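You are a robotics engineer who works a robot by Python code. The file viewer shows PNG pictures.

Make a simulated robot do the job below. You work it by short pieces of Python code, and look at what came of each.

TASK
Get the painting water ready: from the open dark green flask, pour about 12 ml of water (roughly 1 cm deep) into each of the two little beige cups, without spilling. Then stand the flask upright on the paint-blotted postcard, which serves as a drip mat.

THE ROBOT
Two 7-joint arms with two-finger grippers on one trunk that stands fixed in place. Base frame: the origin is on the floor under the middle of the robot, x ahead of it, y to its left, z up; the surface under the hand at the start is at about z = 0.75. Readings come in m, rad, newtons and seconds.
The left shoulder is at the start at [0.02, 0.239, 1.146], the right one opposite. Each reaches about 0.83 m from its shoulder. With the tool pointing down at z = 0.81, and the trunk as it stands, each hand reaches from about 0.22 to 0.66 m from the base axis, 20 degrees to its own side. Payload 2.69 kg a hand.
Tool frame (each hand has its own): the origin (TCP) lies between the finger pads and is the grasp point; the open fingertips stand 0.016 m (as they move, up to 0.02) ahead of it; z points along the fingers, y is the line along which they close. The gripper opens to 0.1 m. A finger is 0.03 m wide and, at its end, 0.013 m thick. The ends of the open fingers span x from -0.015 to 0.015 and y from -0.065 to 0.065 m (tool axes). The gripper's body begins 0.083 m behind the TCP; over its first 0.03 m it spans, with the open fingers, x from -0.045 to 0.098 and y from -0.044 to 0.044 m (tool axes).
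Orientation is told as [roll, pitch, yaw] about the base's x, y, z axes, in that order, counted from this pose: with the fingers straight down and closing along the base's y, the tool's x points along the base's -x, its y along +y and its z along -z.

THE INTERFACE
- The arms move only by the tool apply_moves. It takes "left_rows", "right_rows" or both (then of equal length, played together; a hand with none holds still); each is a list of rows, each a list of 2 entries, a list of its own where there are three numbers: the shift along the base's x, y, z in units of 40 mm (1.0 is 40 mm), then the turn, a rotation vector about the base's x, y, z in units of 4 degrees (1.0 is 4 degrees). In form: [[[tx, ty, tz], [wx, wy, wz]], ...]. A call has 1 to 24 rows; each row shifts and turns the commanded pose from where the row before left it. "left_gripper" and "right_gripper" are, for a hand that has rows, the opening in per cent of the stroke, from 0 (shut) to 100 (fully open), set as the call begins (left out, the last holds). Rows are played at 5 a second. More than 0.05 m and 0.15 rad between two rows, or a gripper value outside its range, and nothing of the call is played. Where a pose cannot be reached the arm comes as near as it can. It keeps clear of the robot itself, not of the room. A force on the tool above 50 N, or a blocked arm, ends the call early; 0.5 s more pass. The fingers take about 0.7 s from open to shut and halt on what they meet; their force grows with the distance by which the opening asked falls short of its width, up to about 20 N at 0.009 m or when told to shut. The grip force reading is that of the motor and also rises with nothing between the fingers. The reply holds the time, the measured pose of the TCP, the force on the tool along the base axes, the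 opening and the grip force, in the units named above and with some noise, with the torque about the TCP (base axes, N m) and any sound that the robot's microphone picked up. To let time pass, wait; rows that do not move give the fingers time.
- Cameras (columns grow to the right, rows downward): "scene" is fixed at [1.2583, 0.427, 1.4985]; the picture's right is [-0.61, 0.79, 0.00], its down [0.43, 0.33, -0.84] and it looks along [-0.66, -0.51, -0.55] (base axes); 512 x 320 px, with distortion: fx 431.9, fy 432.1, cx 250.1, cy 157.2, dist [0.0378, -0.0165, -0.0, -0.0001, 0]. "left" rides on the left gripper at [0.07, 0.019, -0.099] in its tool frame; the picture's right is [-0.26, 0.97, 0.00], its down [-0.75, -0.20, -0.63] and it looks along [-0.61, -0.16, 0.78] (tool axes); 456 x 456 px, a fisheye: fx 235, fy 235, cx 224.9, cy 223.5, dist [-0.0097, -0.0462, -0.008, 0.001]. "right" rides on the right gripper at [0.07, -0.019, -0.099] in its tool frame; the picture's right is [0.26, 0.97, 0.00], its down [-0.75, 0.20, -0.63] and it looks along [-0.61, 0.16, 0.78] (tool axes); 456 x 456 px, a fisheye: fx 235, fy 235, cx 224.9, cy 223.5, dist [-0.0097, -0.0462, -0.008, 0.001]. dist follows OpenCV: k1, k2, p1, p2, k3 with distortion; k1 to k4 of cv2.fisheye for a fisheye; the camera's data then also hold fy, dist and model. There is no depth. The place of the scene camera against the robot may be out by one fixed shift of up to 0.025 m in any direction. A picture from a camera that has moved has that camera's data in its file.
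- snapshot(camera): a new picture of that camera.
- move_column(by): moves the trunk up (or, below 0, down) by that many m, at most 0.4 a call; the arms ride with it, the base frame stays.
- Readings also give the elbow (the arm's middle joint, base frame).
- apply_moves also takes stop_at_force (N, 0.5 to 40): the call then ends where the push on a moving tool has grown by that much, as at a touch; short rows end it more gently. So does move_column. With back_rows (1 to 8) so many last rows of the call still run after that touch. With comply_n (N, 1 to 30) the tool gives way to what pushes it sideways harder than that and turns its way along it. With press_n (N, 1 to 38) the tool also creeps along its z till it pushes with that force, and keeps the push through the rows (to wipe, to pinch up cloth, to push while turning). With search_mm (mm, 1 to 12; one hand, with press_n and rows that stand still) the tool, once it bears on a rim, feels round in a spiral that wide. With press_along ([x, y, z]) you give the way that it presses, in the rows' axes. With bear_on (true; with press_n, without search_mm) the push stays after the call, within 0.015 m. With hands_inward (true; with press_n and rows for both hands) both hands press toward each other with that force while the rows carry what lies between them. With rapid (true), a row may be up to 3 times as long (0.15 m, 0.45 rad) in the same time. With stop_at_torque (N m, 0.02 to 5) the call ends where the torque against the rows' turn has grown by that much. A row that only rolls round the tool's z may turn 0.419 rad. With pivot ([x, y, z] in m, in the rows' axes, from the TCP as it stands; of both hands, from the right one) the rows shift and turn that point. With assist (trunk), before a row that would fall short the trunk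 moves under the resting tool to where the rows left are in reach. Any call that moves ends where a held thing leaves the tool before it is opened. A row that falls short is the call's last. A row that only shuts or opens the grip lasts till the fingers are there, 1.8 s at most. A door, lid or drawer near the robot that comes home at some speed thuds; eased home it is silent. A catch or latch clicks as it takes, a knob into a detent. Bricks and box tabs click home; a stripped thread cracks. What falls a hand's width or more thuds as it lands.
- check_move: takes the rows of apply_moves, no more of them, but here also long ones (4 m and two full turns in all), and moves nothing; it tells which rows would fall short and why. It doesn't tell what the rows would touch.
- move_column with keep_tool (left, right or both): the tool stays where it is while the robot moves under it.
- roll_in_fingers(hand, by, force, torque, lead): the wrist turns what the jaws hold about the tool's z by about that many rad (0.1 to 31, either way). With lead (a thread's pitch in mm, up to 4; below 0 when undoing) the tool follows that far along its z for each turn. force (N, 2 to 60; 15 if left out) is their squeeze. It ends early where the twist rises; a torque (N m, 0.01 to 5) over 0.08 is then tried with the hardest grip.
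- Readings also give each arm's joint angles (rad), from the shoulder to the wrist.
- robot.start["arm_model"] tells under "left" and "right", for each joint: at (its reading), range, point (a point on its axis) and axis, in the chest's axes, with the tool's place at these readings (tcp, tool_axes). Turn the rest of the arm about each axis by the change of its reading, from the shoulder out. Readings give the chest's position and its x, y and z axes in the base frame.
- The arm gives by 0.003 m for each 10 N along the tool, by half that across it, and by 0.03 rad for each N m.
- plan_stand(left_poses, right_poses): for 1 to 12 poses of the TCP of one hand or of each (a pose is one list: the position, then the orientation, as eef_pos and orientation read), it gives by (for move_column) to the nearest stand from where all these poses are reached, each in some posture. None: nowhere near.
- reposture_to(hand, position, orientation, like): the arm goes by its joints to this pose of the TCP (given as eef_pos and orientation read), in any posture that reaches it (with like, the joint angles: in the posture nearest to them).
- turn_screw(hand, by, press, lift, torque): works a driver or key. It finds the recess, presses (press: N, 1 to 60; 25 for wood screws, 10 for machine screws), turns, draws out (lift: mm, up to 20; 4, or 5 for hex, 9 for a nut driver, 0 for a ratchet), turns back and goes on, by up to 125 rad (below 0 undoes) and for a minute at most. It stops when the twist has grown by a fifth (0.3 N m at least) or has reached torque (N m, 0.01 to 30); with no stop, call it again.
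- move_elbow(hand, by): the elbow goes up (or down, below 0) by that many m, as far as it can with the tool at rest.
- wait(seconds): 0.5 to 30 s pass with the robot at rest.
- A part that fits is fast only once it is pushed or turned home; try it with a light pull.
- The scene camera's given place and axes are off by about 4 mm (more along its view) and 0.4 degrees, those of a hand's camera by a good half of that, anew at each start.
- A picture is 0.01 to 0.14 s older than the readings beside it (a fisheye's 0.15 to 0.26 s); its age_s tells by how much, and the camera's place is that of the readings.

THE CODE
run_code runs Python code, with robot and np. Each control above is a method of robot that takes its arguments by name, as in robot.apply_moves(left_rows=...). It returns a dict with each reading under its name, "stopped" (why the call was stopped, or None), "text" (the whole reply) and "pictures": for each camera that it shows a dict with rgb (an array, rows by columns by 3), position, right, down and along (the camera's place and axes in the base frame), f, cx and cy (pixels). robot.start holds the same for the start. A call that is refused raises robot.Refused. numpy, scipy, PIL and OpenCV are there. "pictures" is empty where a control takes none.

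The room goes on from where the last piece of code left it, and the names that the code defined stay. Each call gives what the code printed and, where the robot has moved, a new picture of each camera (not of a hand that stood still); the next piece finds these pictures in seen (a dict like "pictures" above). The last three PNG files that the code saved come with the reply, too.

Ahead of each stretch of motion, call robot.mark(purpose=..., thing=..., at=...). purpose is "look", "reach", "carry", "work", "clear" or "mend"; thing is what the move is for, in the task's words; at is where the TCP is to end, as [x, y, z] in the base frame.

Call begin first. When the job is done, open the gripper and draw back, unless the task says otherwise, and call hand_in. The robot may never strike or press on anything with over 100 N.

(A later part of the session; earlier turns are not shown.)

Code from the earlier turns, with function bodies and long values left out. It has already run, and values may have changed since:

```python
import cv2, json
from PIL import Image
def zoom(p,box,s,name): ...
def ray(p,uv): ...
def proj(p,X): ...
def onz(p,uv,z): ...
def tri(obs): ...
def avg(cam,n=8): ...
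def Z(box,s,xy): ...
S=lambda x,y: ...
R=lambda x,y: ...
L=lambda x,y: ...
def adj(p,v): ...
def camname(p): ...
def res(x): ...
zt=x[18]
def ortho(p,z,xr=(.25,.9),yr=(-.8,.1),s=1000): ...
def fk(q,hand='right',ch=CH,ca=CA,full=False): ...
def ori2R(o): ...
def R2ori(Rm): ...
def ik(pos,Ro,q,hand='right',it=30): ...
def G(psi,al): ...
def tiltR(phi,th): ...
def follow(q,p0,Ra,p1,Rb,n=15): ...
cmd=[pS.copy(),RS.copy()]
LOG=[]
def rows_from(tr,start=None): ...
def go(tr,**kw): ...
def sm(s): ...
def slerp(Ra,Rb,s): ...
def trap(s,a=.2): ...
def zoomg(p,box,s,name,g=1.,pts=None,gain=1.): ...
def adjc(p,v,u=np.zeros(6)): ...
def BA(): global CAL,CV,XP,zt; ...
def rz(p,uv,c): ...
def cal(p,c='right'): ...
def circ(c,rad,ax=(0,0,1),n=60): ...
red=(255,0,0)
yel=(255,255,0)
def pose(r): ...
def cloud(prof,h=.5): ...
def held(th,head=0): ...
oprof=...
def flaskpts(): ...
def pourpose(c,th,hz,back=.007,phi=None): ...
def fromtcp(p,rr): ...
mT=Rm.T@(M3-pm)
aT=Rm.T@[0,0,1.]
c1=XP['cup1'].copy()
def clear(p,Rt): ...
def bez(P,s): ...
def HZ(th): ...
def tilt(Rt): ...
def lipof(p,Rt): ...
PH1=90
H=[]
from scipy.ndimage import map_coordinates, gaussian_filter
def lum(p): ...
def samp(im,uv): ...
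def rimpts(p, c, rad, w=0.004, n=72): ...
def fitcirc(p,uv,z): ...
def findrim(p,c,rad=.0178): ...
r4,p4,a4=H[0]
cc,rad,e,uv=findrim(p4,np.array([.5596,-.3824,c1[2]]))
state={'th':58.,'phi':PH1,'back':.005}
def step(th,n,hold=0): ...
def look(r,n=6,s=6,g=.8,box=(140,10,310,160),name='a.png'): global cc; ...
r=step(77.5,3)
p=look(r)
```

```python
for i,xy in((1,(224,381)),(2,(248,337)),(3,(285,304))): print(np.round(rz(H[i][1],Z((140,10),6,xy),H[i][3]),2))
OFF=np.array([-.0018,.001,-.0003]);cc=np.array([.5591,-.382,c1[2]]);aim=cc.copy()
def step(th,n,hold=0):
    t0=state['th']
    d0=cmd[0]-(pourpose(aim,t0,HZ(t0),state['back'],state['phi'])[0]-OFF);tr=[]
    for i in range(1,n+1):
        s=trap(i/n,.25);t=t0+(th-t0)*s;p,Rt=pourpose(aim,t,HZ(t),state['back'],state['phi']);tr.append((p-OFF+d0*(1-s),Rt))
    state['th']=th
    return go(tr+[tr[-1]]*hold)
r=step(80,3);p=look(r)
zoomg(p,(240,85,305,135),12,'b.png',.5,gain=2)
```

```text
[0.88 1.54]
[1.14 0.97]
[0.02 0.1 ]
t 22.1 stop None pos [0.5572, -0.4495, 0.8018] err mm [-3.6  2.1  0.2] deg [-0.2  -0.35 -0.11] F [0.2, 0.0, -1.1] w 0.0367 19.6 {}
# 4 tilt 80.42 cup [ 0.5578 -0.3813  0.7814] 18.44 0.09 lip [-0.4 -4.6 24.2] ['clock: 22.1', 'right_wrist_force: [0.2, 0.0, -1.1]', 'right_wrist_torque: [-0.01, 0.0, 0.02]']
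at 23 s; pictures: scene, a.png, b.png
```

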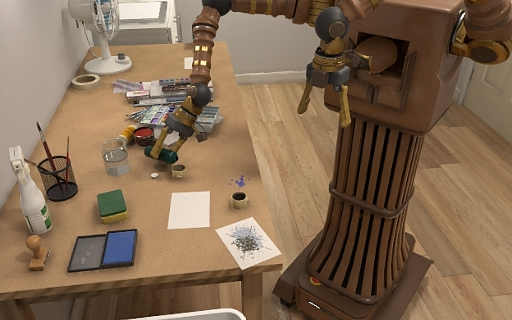

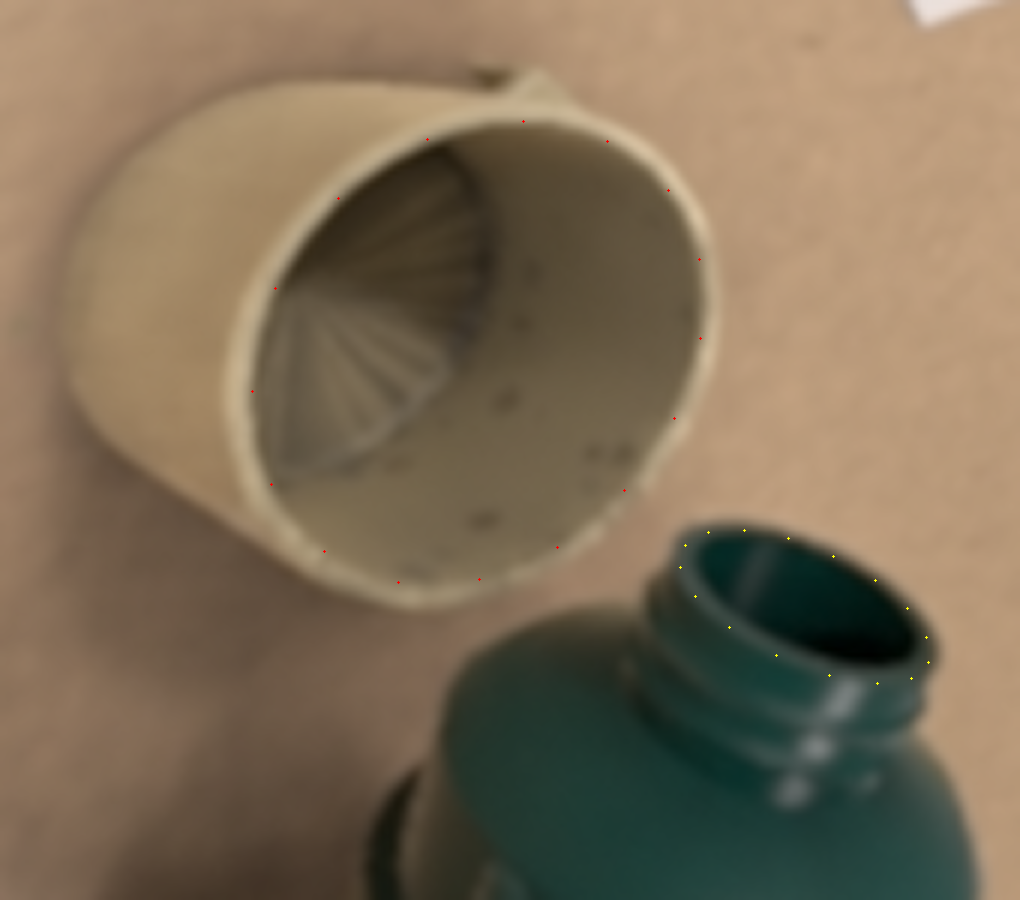

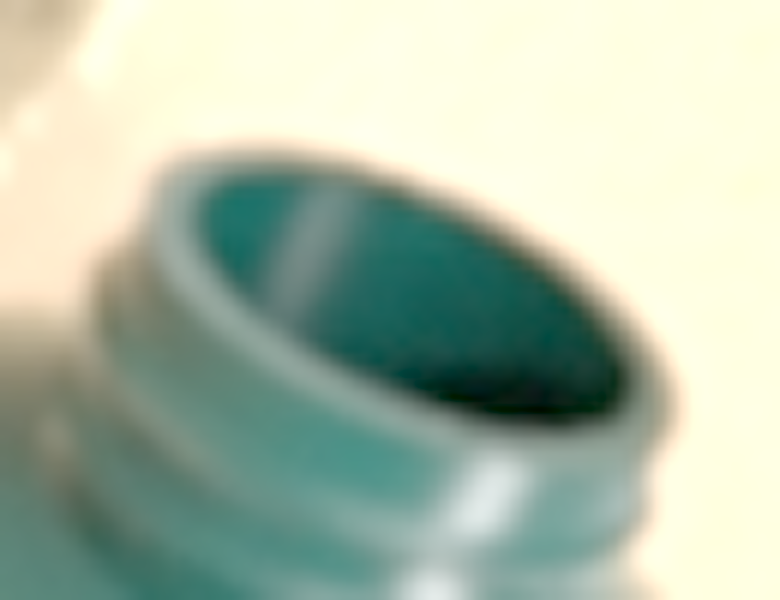

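```python
r=step(82,2);p=look(r)
zoomg(p,(240,85,305,135),12,'b.png',.5,gain=2)
```

```text
t 23.3 stop None pos [0.5587, -0.4505, 0.8016] err mm [-2.1  1.3 -0.7] deg [ 0.06 -0.25 -0.07] F [-0.3, 1.2, -0.8] w 0.0367 20.0 {}
# 5 tilt 82.16 cup [ 0.5577 -0.3817  0.7814] 18.1 0.11 lip [ 1.1 -5.  22.1] ['clock: 23.3', 'right_wrist_force: [-0.3, 1.2, -0.8]', 'right_wrist_torque: [0.04, 0.03, 0.0]']
at 24 s; pictures: scene, a.png, b.png
```

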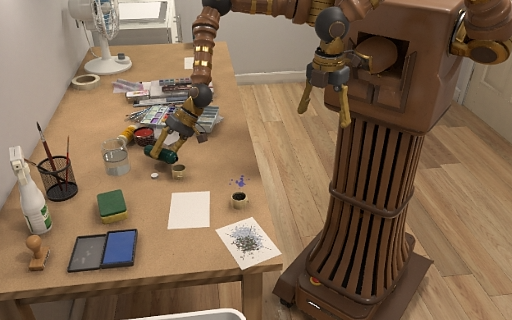

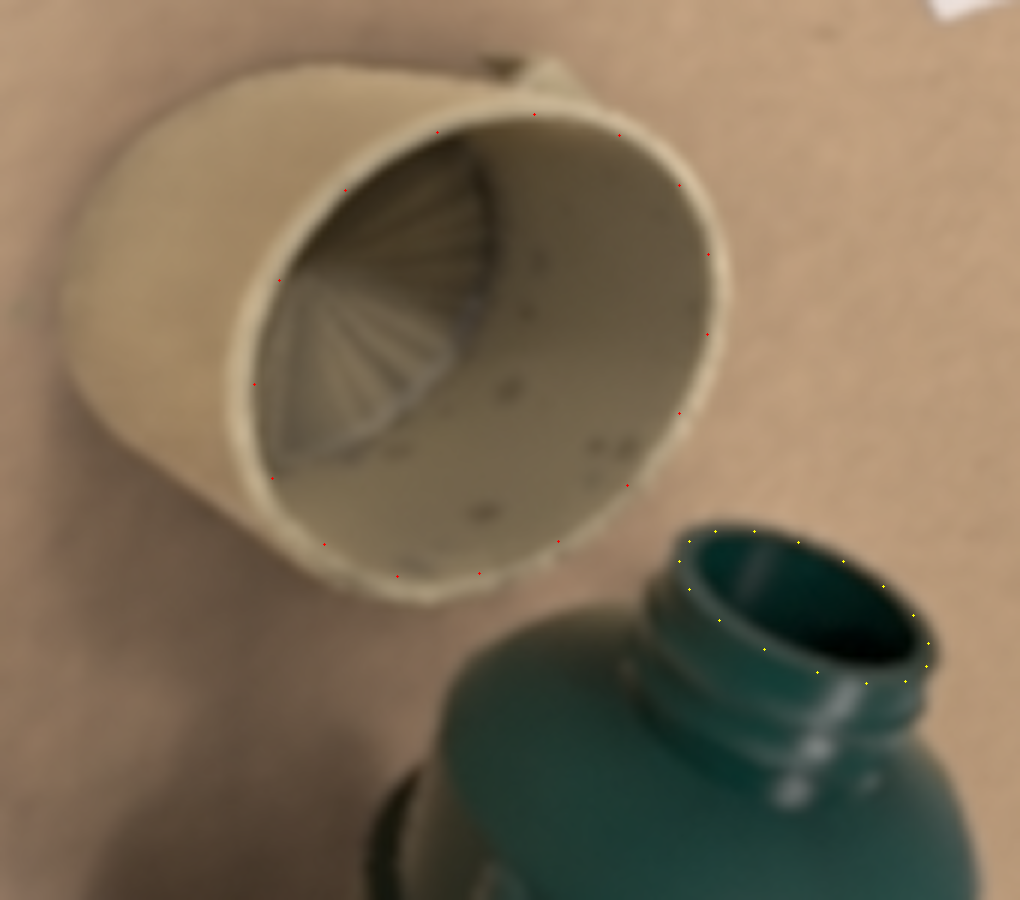

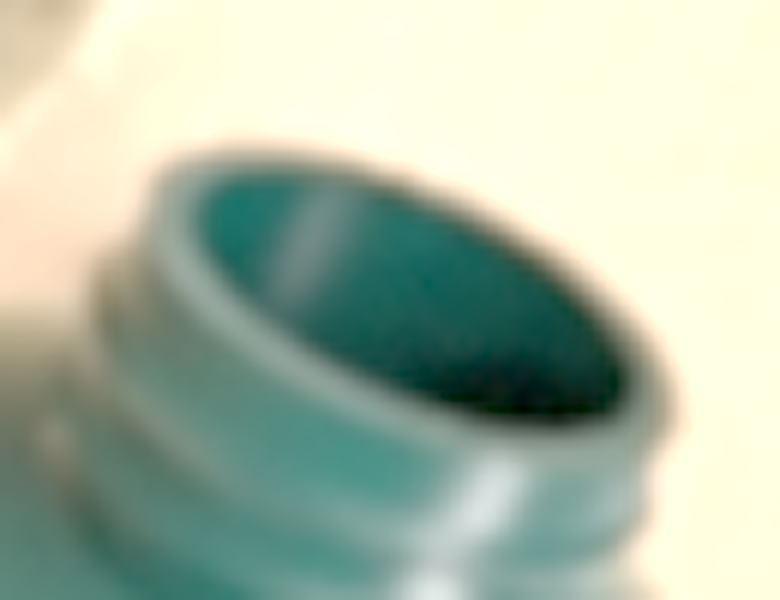

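```python
r=step(83.8,2);p=look(r)
zoomg(p,(240,85,305,135),12,'b.png',.5,gain=2)
```

```text
t 24.6 stop None pos [0.5593, -0.4513, 0.8021] err mm [-1.5  0.5 -0.7] deg [ 0.07 -0.13  0.1 ] F [-0.5, 0.3, -0.8] w 0.0367 19.5 {}
# 6 tilt 83.95 cup [ 0.5588 -0.3818  0.7814] 18.22 0.12 lip [ 0.5 -5.7 20.6] ['clock: 24.6', 'right_wrist_force: [-0.5, 0.3, -0.8]', 'right_wrist_torque: [0.02, 0.04, 0.02]']
at 25 s; pictures: scene, a.png, b.png
```

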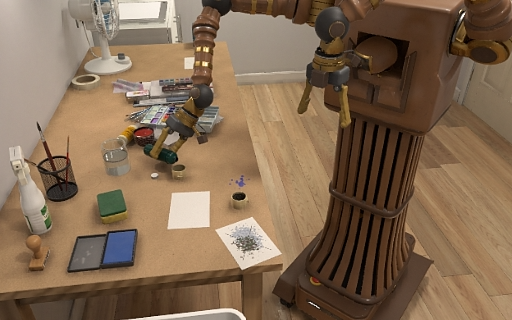

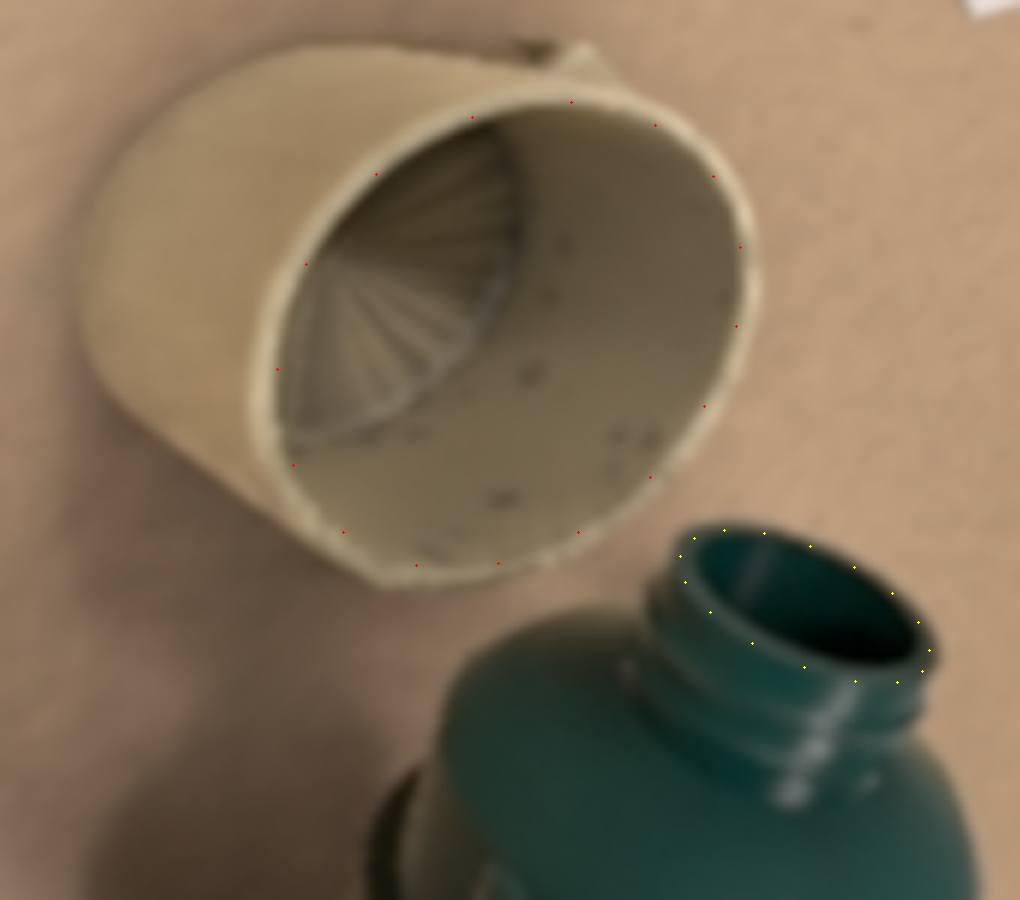

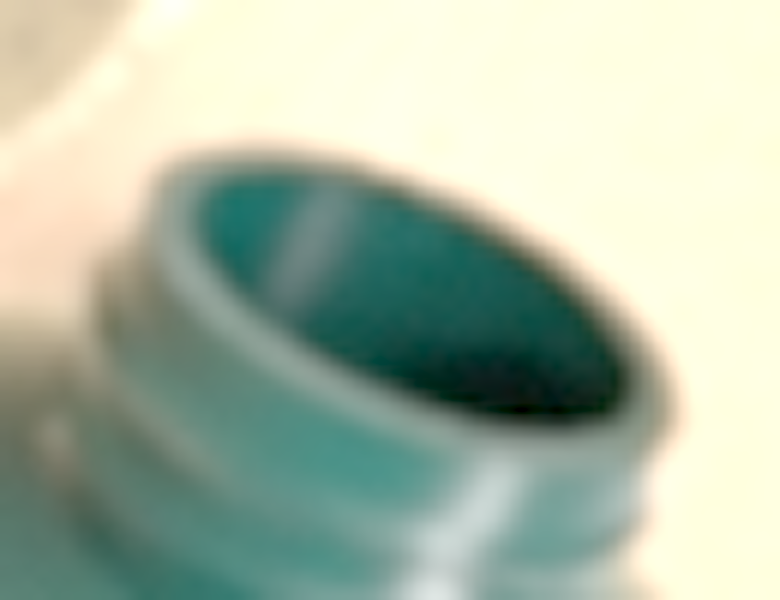

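```python
r=step(85.6,2);p=look(r)
zoomg(p,(240,85,305,135),12,'b.png',.5,gain=2)
zoomg(p,(0,0,456,456),2,'c.png',.8)
```

```text
t 25.9 stop None pos [0.5603, -0.4507, 0.8045] err mm [-0.5  1.   0.9] deg [ 0.18 -0.32  0.26] F [-0.6, -0.1, -1.0] w 0.0367 19.9 {}
# 7 tilt 85.64 cup [ 0.5604 -0.3818  0.7814] 18.64 0.13 lip [-0.3 -5.1 21.1] ['clock: 25.9', 'right_wrist_force: [-0.6, -0.1, -1.0]', 'right_wrist_torque: [0.0, 0.0, 0.0]']
at 26 s; pictures: scene, a.png, b.png, c.png
```

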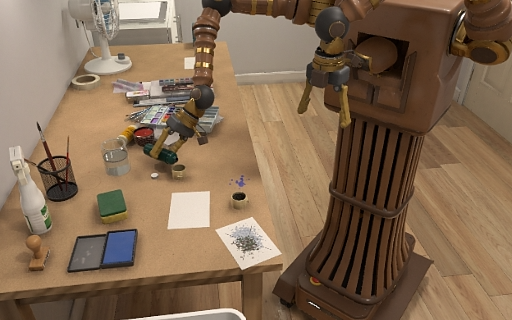

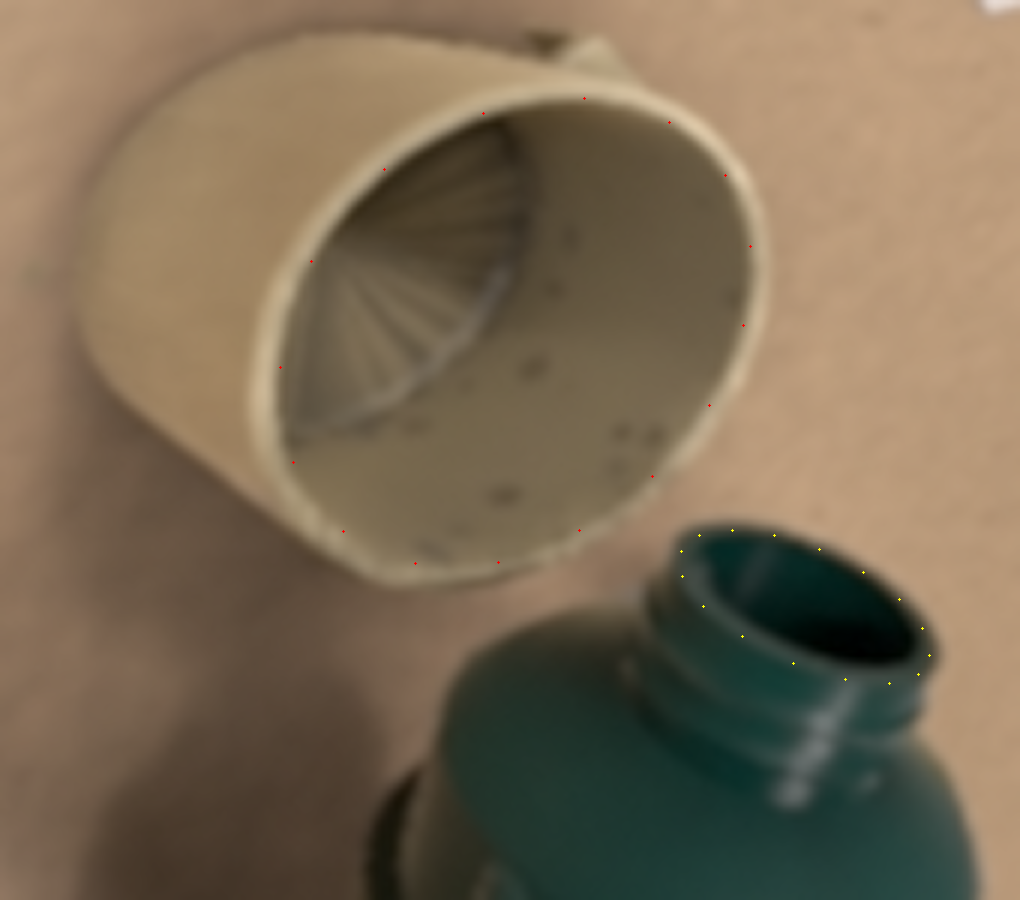

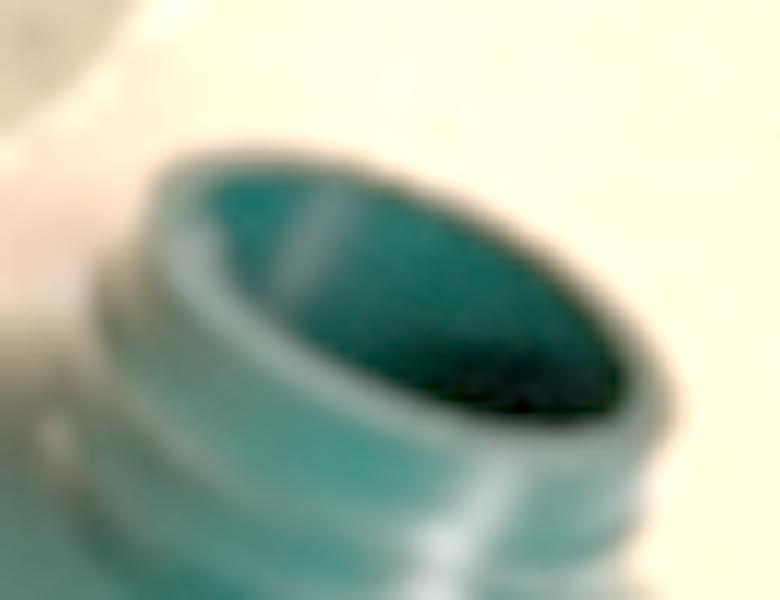

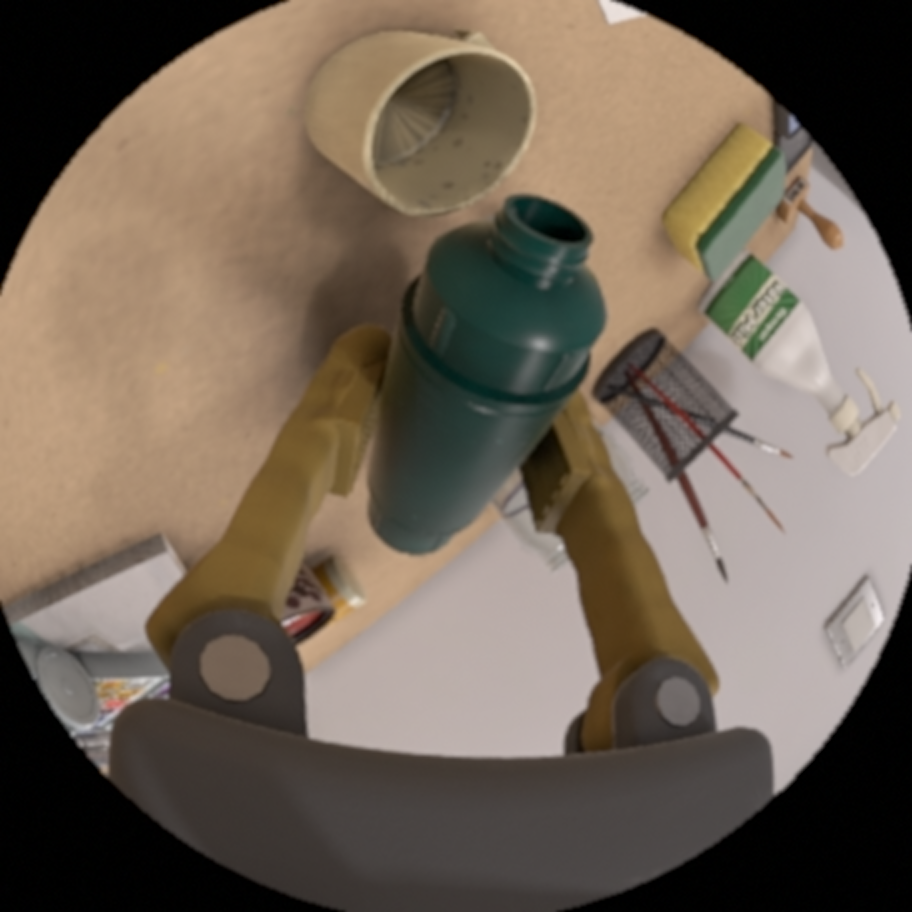

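```python
s1=robot.snapshot(camera='right')['pictures']['right']
box=(205,75,285,145)
ims=[zoomg(q,box,7,None,.6) for q in (H[6][1],H[7][1],s1)]
a=H[6][1]['rgbf'];b=H[7][1]['rgbf'];d=dict(rgb=np.clip(128+5*(b-a*b[80:140,260:300].mean()/a[80:140,260:300].mean()),0,255).astype(np.uint8))
ims.append(zoomg(d,box,7,None))
Image.fromarray(np.vstack([np.hstack(ims[:2]),np.hstack(ims[2:])])).save('a.png')
zoomg(s1,(140,10,310,160),6,'b.png',.8)
```

```text
at 26 s; pictures: a.png, b.png
```

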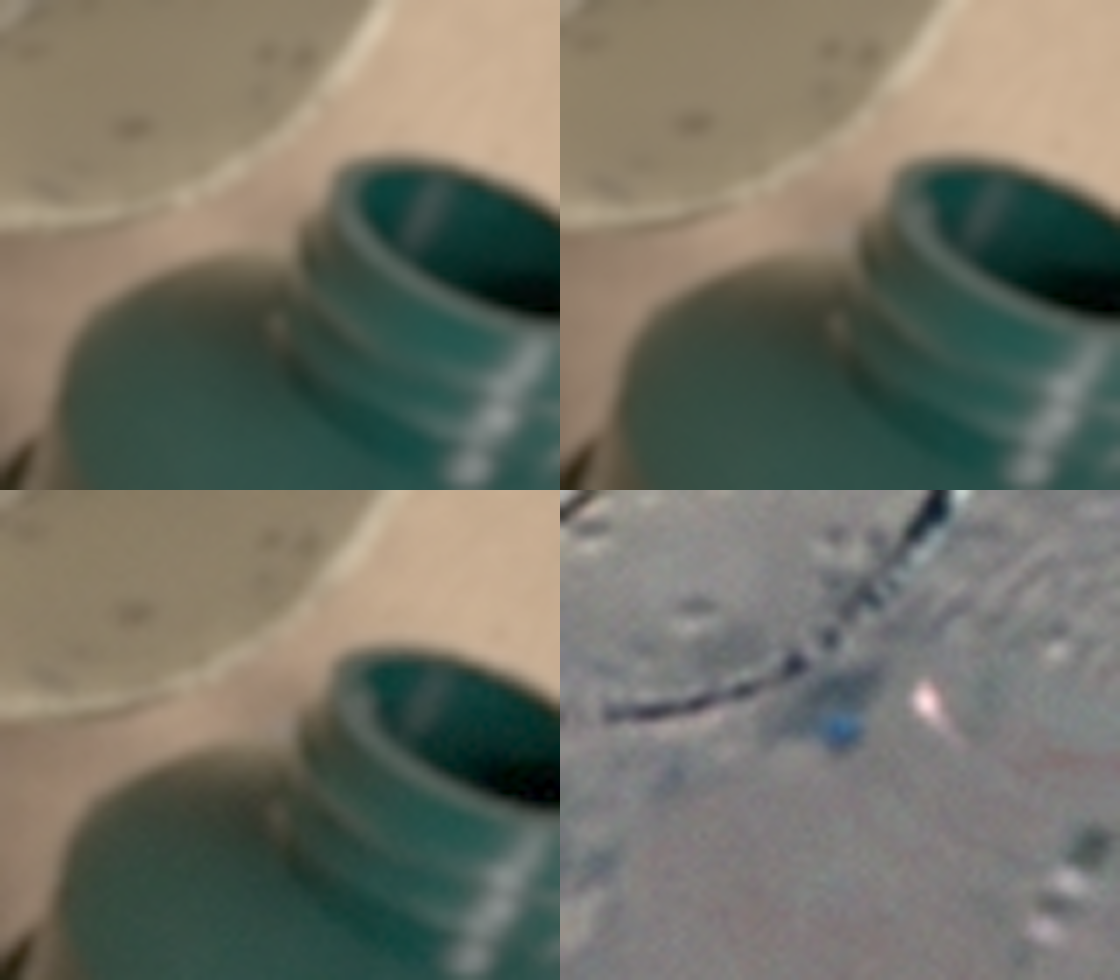

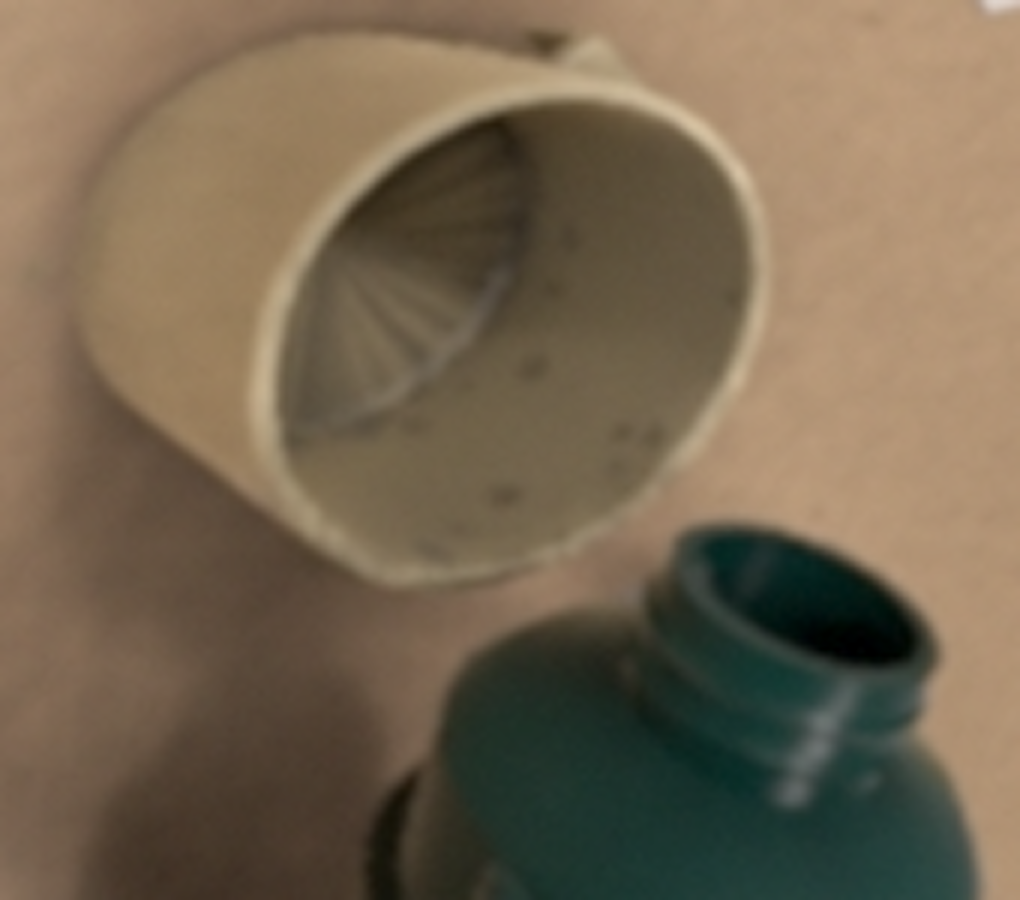

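```python
def snap(r):
    a=dict(robot.snapshot(camera='right')['pictures']['right']);a['rgbf']=a['rgb'].astype(float);return cal(fromtcp(a,r))
def streamscore(p,r):
    im=gaussian_filter(np.log((p['rgbf'][...,2]+2)/(p['rgbf'][...,0]+2)),.8);lip=lipof(*pose(r));d=np.array([np.cos(np.radians(state['phi'])),np.sin(np.radians(state['phi'])),0])
    h=np.linspace(.005,.022,25);t=np.sqrt(2*h/9.81)
    sc=np.array([samp(im,proj(p,lip+np.outer(v*t,d)-np.outer(h,[0,0,1]))).mean() for v in np.arange(-.08,.36,.02)])
    return sc-np.median(sc)
base=streamscore(H[7][1],H[7][0]);print(base.round(3))
r=step(88,2);SN=[snap(r) for i in range(3)]
sc=[streamscore(p,r)-base for p in SN];ok=max(s.max() for s in sc)>.035
if not ok: r_=step(85.2,2)
for s_ in sc:print(s_.round(3))
print(ok,tilt(pose(r)[1]),r['text'][-200:])
zoomg(SN[0],(140,10,310,160),6,'a.png',.8);zoomg(SN[-1],(140,10,310,160),6,'b.png',.8)
```

```text
[ 0.016  0.015  0.014  0.014  0.013  0.012  0.005  0.008  0.009  0.006  0.004 -0.004 -0.006 -0.009 -0.013 -0.018 -0.026 -0.033 -0.04  -0.047 -0.055 -0.061]
t 27.1 stop None pos [0.5587, -0.4508, 0.8045] err mm [-2.1  0.8 -0.8] deg [0.13 0.01 0.14] F [0.0, 0.3, -0.5] w 0.0367 20.1 {}
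[ 0.041  0.015 -0.    -0.002 -0.002 -0.003  0.006 -0.002 -0.007 -0.002 -0.004  0.004  0.003  0.004  0.006  0.002  0.005  0.004  0.006  0.007  0.008  0.008]
[ 0.036  0.065  0.055  0.013 -0.01  -0.013 -0.007 -0.022 -0.022 -0.017 -0.014 -0.001  0.009  0.015  0.014  0.01   0.024  0.047  0.056  0.053  0.041  0.021]
[-0.006 -0.012 -0.016 -0.017 -0.001  0.013  0.02   0.    -0.008 -0.001  0.007  0.018  0.013  0.007  0.003 -0.003 -0.004 -0.005 -0.006  0.003  0.007  0.001]
True 88.09354001947158  tool's z of: [3.491, -5.061]
trunk travel left (down, up): [-0.373, 0.317]
chest position: [0.0207, 0.0005, 1.1436]
chest axes: [[0.9998, 0.0, -0.0174], [0.0, 1.0, 0.0001], [0.0174, -0.0001, 0.9998]]
at 28 s; pictures: scene, a.png, b.png
```

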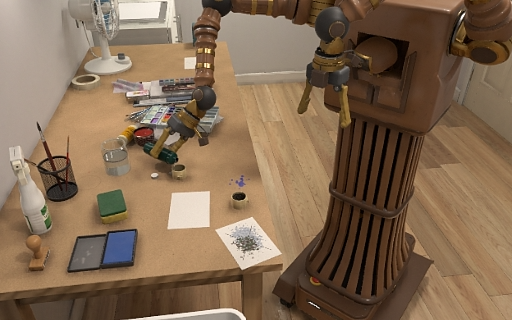

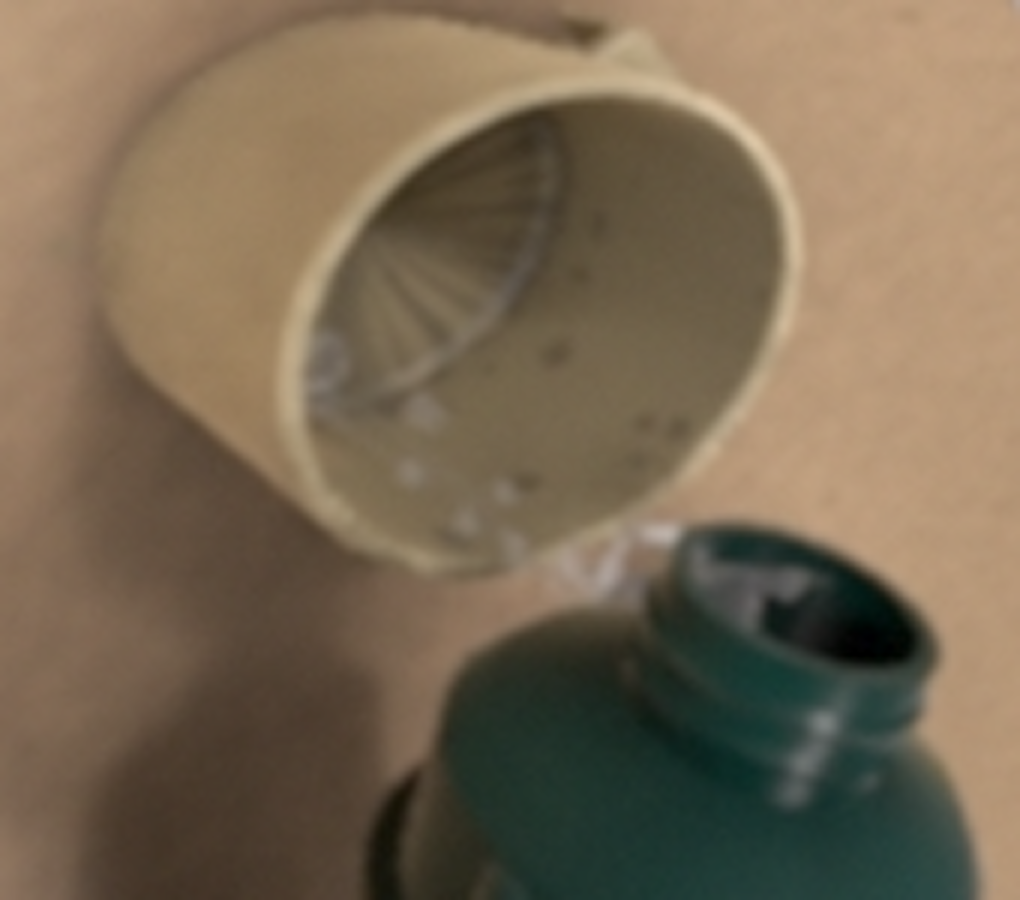

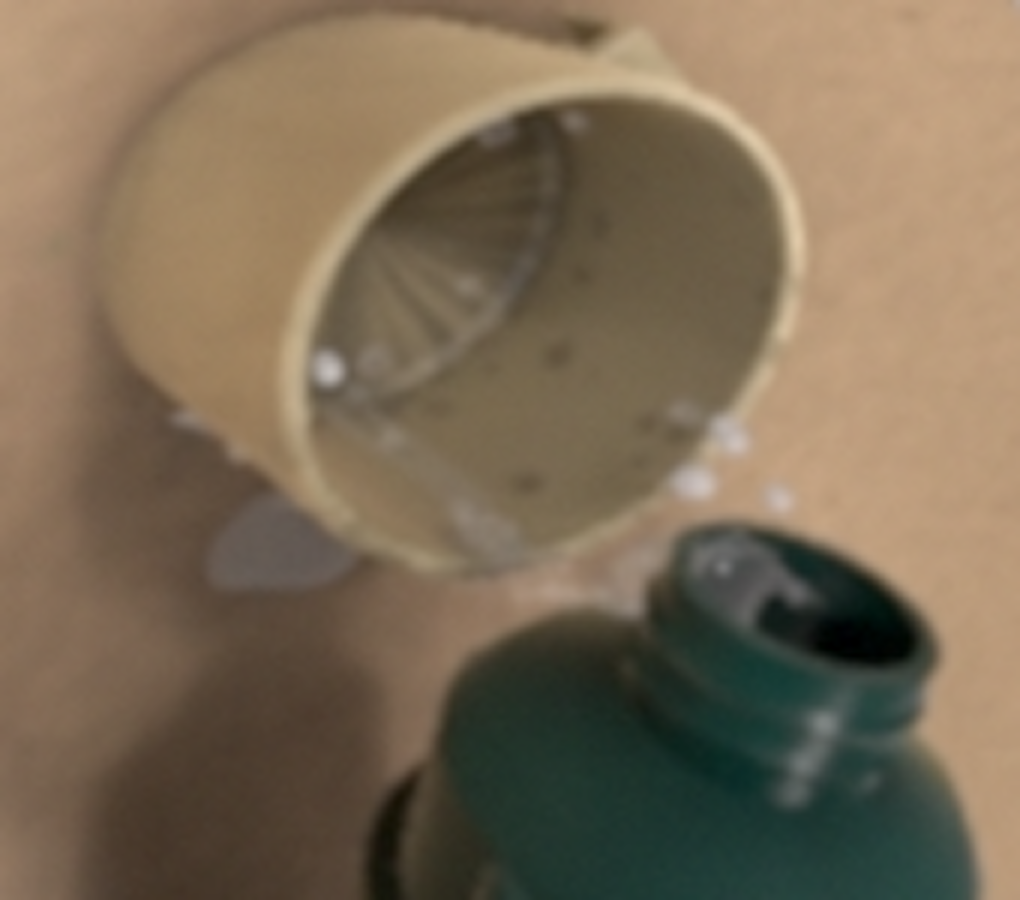

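```python
state['back']=-.004
robot.mark(purpose='mend',thing='re-aim the stream into the first little beige cup',at=pourpose(aim,84,HZ(84),-.004,PH1)[0].tolist())
r8=r
r=step(84,1);SN2=[snap(r) for i in range(2)]
p=look(r)
zoomg(SN[1],(140,10,310,160),6,'b.png',.8);zoomg(SN2[0],(140,10,310,160),6,'c.png',.8)
```

```text
t 30.0 stop None pos [0.5588, -0.4414, 0.8019] err mm [-2.   1.4 -1. ] deg [ 0.1  -0.09 -0.08] F [0.6, -1.0, -2.0] w 0.0367 19.9 {}
# 8 tilt 84.12 cup [ 0.5582 -0.3809  0.7814] 18.23 0.1 lip [ 0.9  3.3 20.2] ['clock: 30.0', 'right_wrist_force: [0.6, -1.0, -2.0]', 'right_wrist_torque: [0.03, 0.0, -0.04]']
at 31 s; pictures: scene, right, a.png, b.png, c.png
```

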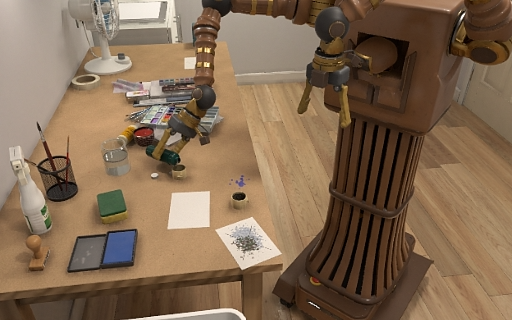

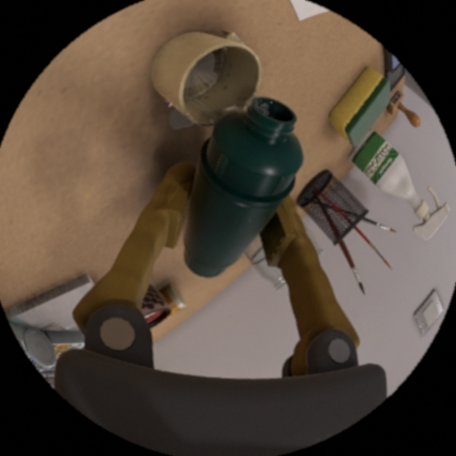

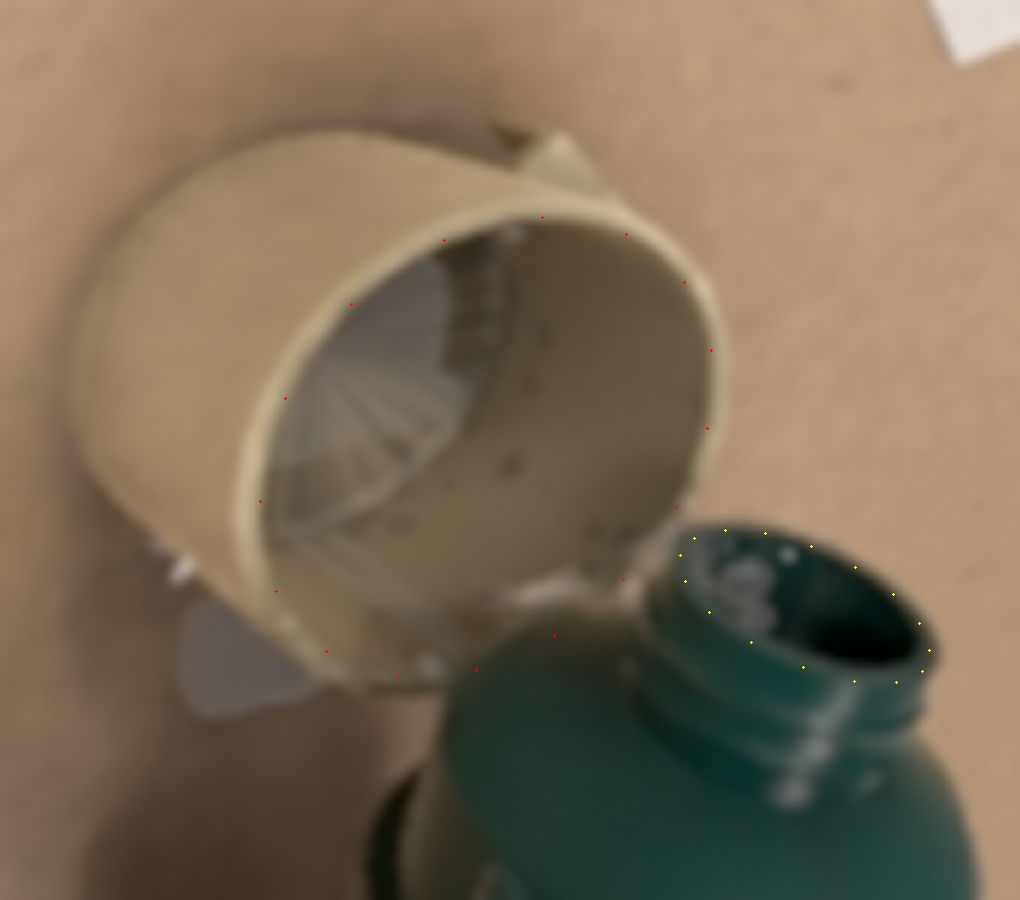

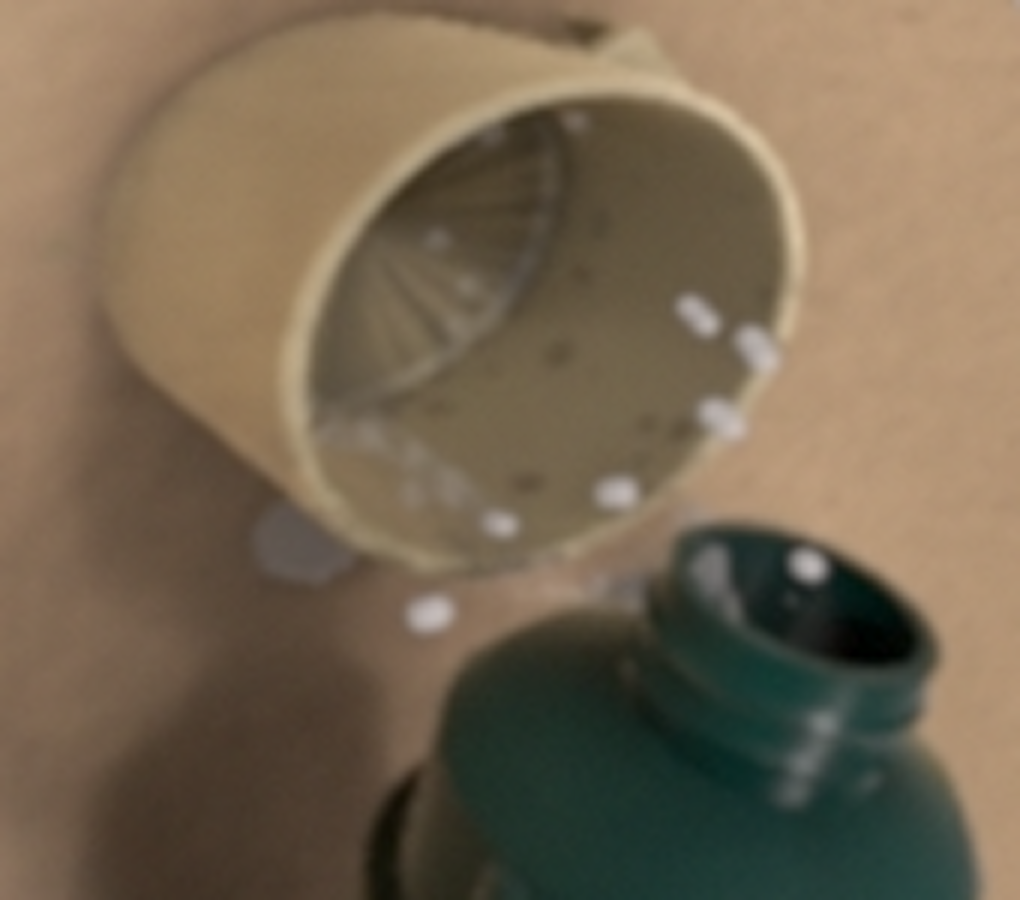

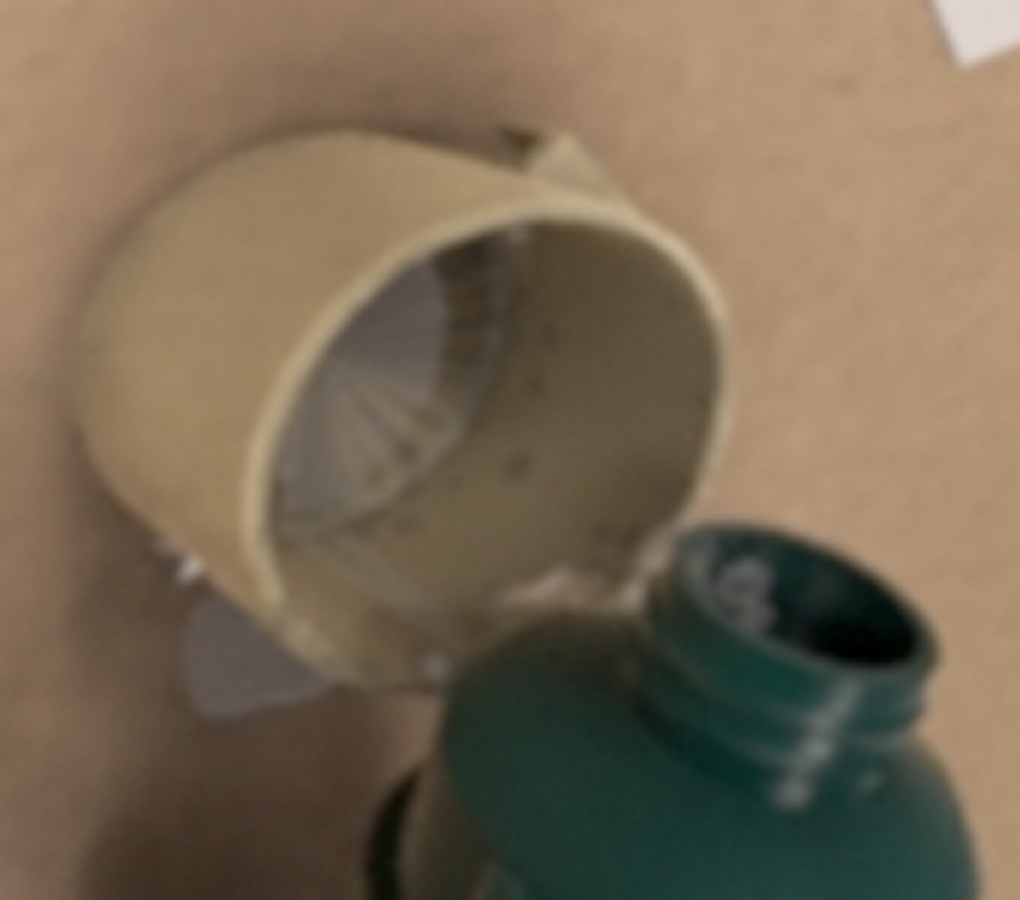

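```python
def side(p,r,c,name=None,s=8,g=.7,ur=(-45,30),zr=(-35,45)):
    d=np.array([np.cos(np.radians(state['phi'])),np.sin(np.radians(state['phi'])),0]);n=np.cross(d,[0,0,1]);pm,Rm=pose(r);lip=lipof(pm,Rm)
    o=c+n*((lip-c)@n);us=np.arange(ur[0],ur[1],1/s)/1e3;zs=np.arange(zr[1],zr[0],-1/s)/1e3;U,Zz=np.meshgrid(us,zs)
    uv=proj(p,o+np.outer(U.ravel(),d)+np.outer(Zz.ravel(),[0,0,1])).astype(np.float32)
    im=cv2.remap(p['rgbf'].astype(np.float32),uv[:,0].reshape(U.shape),uv[:,1].reshape(U.shape),cv2.INTER_CUBIC);im=(255*np.clip(im/255,0,1)**g).astype(np.uint8)
    px=lambda u,z:(int((u-ur[0])*s),int((zr[1]-z)*s))
    for u in range(-40,30,10):
        for z in range(-30,45,10):cv2.circle(im,px(u,z),1,(0,0,255),-1)
        cv2.putText(im,str(u),px(u-1,zr[0]+1),0,.4,(0,0,255))
    for sg in(-1,1):cv2.line(im,px(sg*18.3,0),px(sg*18.3,-27),(255,0,0),1)
    a=Rm@aT;dn=np.array([0,0,-1.])+a*a[2];dn/=np.linalg.norm(dn)
    for h,rr in oprof:
        X=pm+Rm@mT+a*(h-124.5)/1e3+dn*rr/1e3-o;cv2.circle(im,px(X@d*1e3,X[2]*1e3),2,(255,255,0),-1)
    if name:Image.fromarray(im).save(name)
    return im
c8,rad,e,_=findrim(SN[0],cc,.0182);print(c8,rad,e,(lipof(*pose(r8))-c8)*1e3)
p=look(r,n=10,name='b.png')
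ims=[side(q,r8,c8,s=7) for q in SN]+[side(p,r,cc,s=7)]
Image.fromarray(np.vstack([np.hstack(ims[:2]),np.hstack(ims[2:])])).save('a.png')
for xy in[(205,600),(180,640),(185,700),(215,717),(270,708),(318,690)]:print(((onz(p,Z((140,10),6,xy),zt-.001)-cc)*1e3).round(1))
sc=avg('scene');zoomg(sc,(140,130,200,190),14,'c.png',.8)
```

```text
[ 0.55855683 -0.3812386   0.78144786] 0.01822390687458166 0.0001044616223708928 [ 0.120432   -5.97563559 18.4108602 ]
# 9 tilt 84.12 cup [ 0.5582 -0.3809  0.7814] 18.24 0.11 lip [ 0.8  3.3 20.2] ['clock: 30.0', 'right_wrist_force: [0.6, -1.0, -2.0]', 'right_wrist_torque: [0.03, 0.0, -0.04]']
[ -5.8 -25.4 -29.7]
[ -8.1 -29.1 -29.7]
[ -7.3 -35.8 -29.7]
[ -4.  -38.6 -29.7]
[  1.9 -39.2 -29.7]
[  7.2 -38.4 -29.7]
at 31 s; pictures: b.png, a.png, c.png
```

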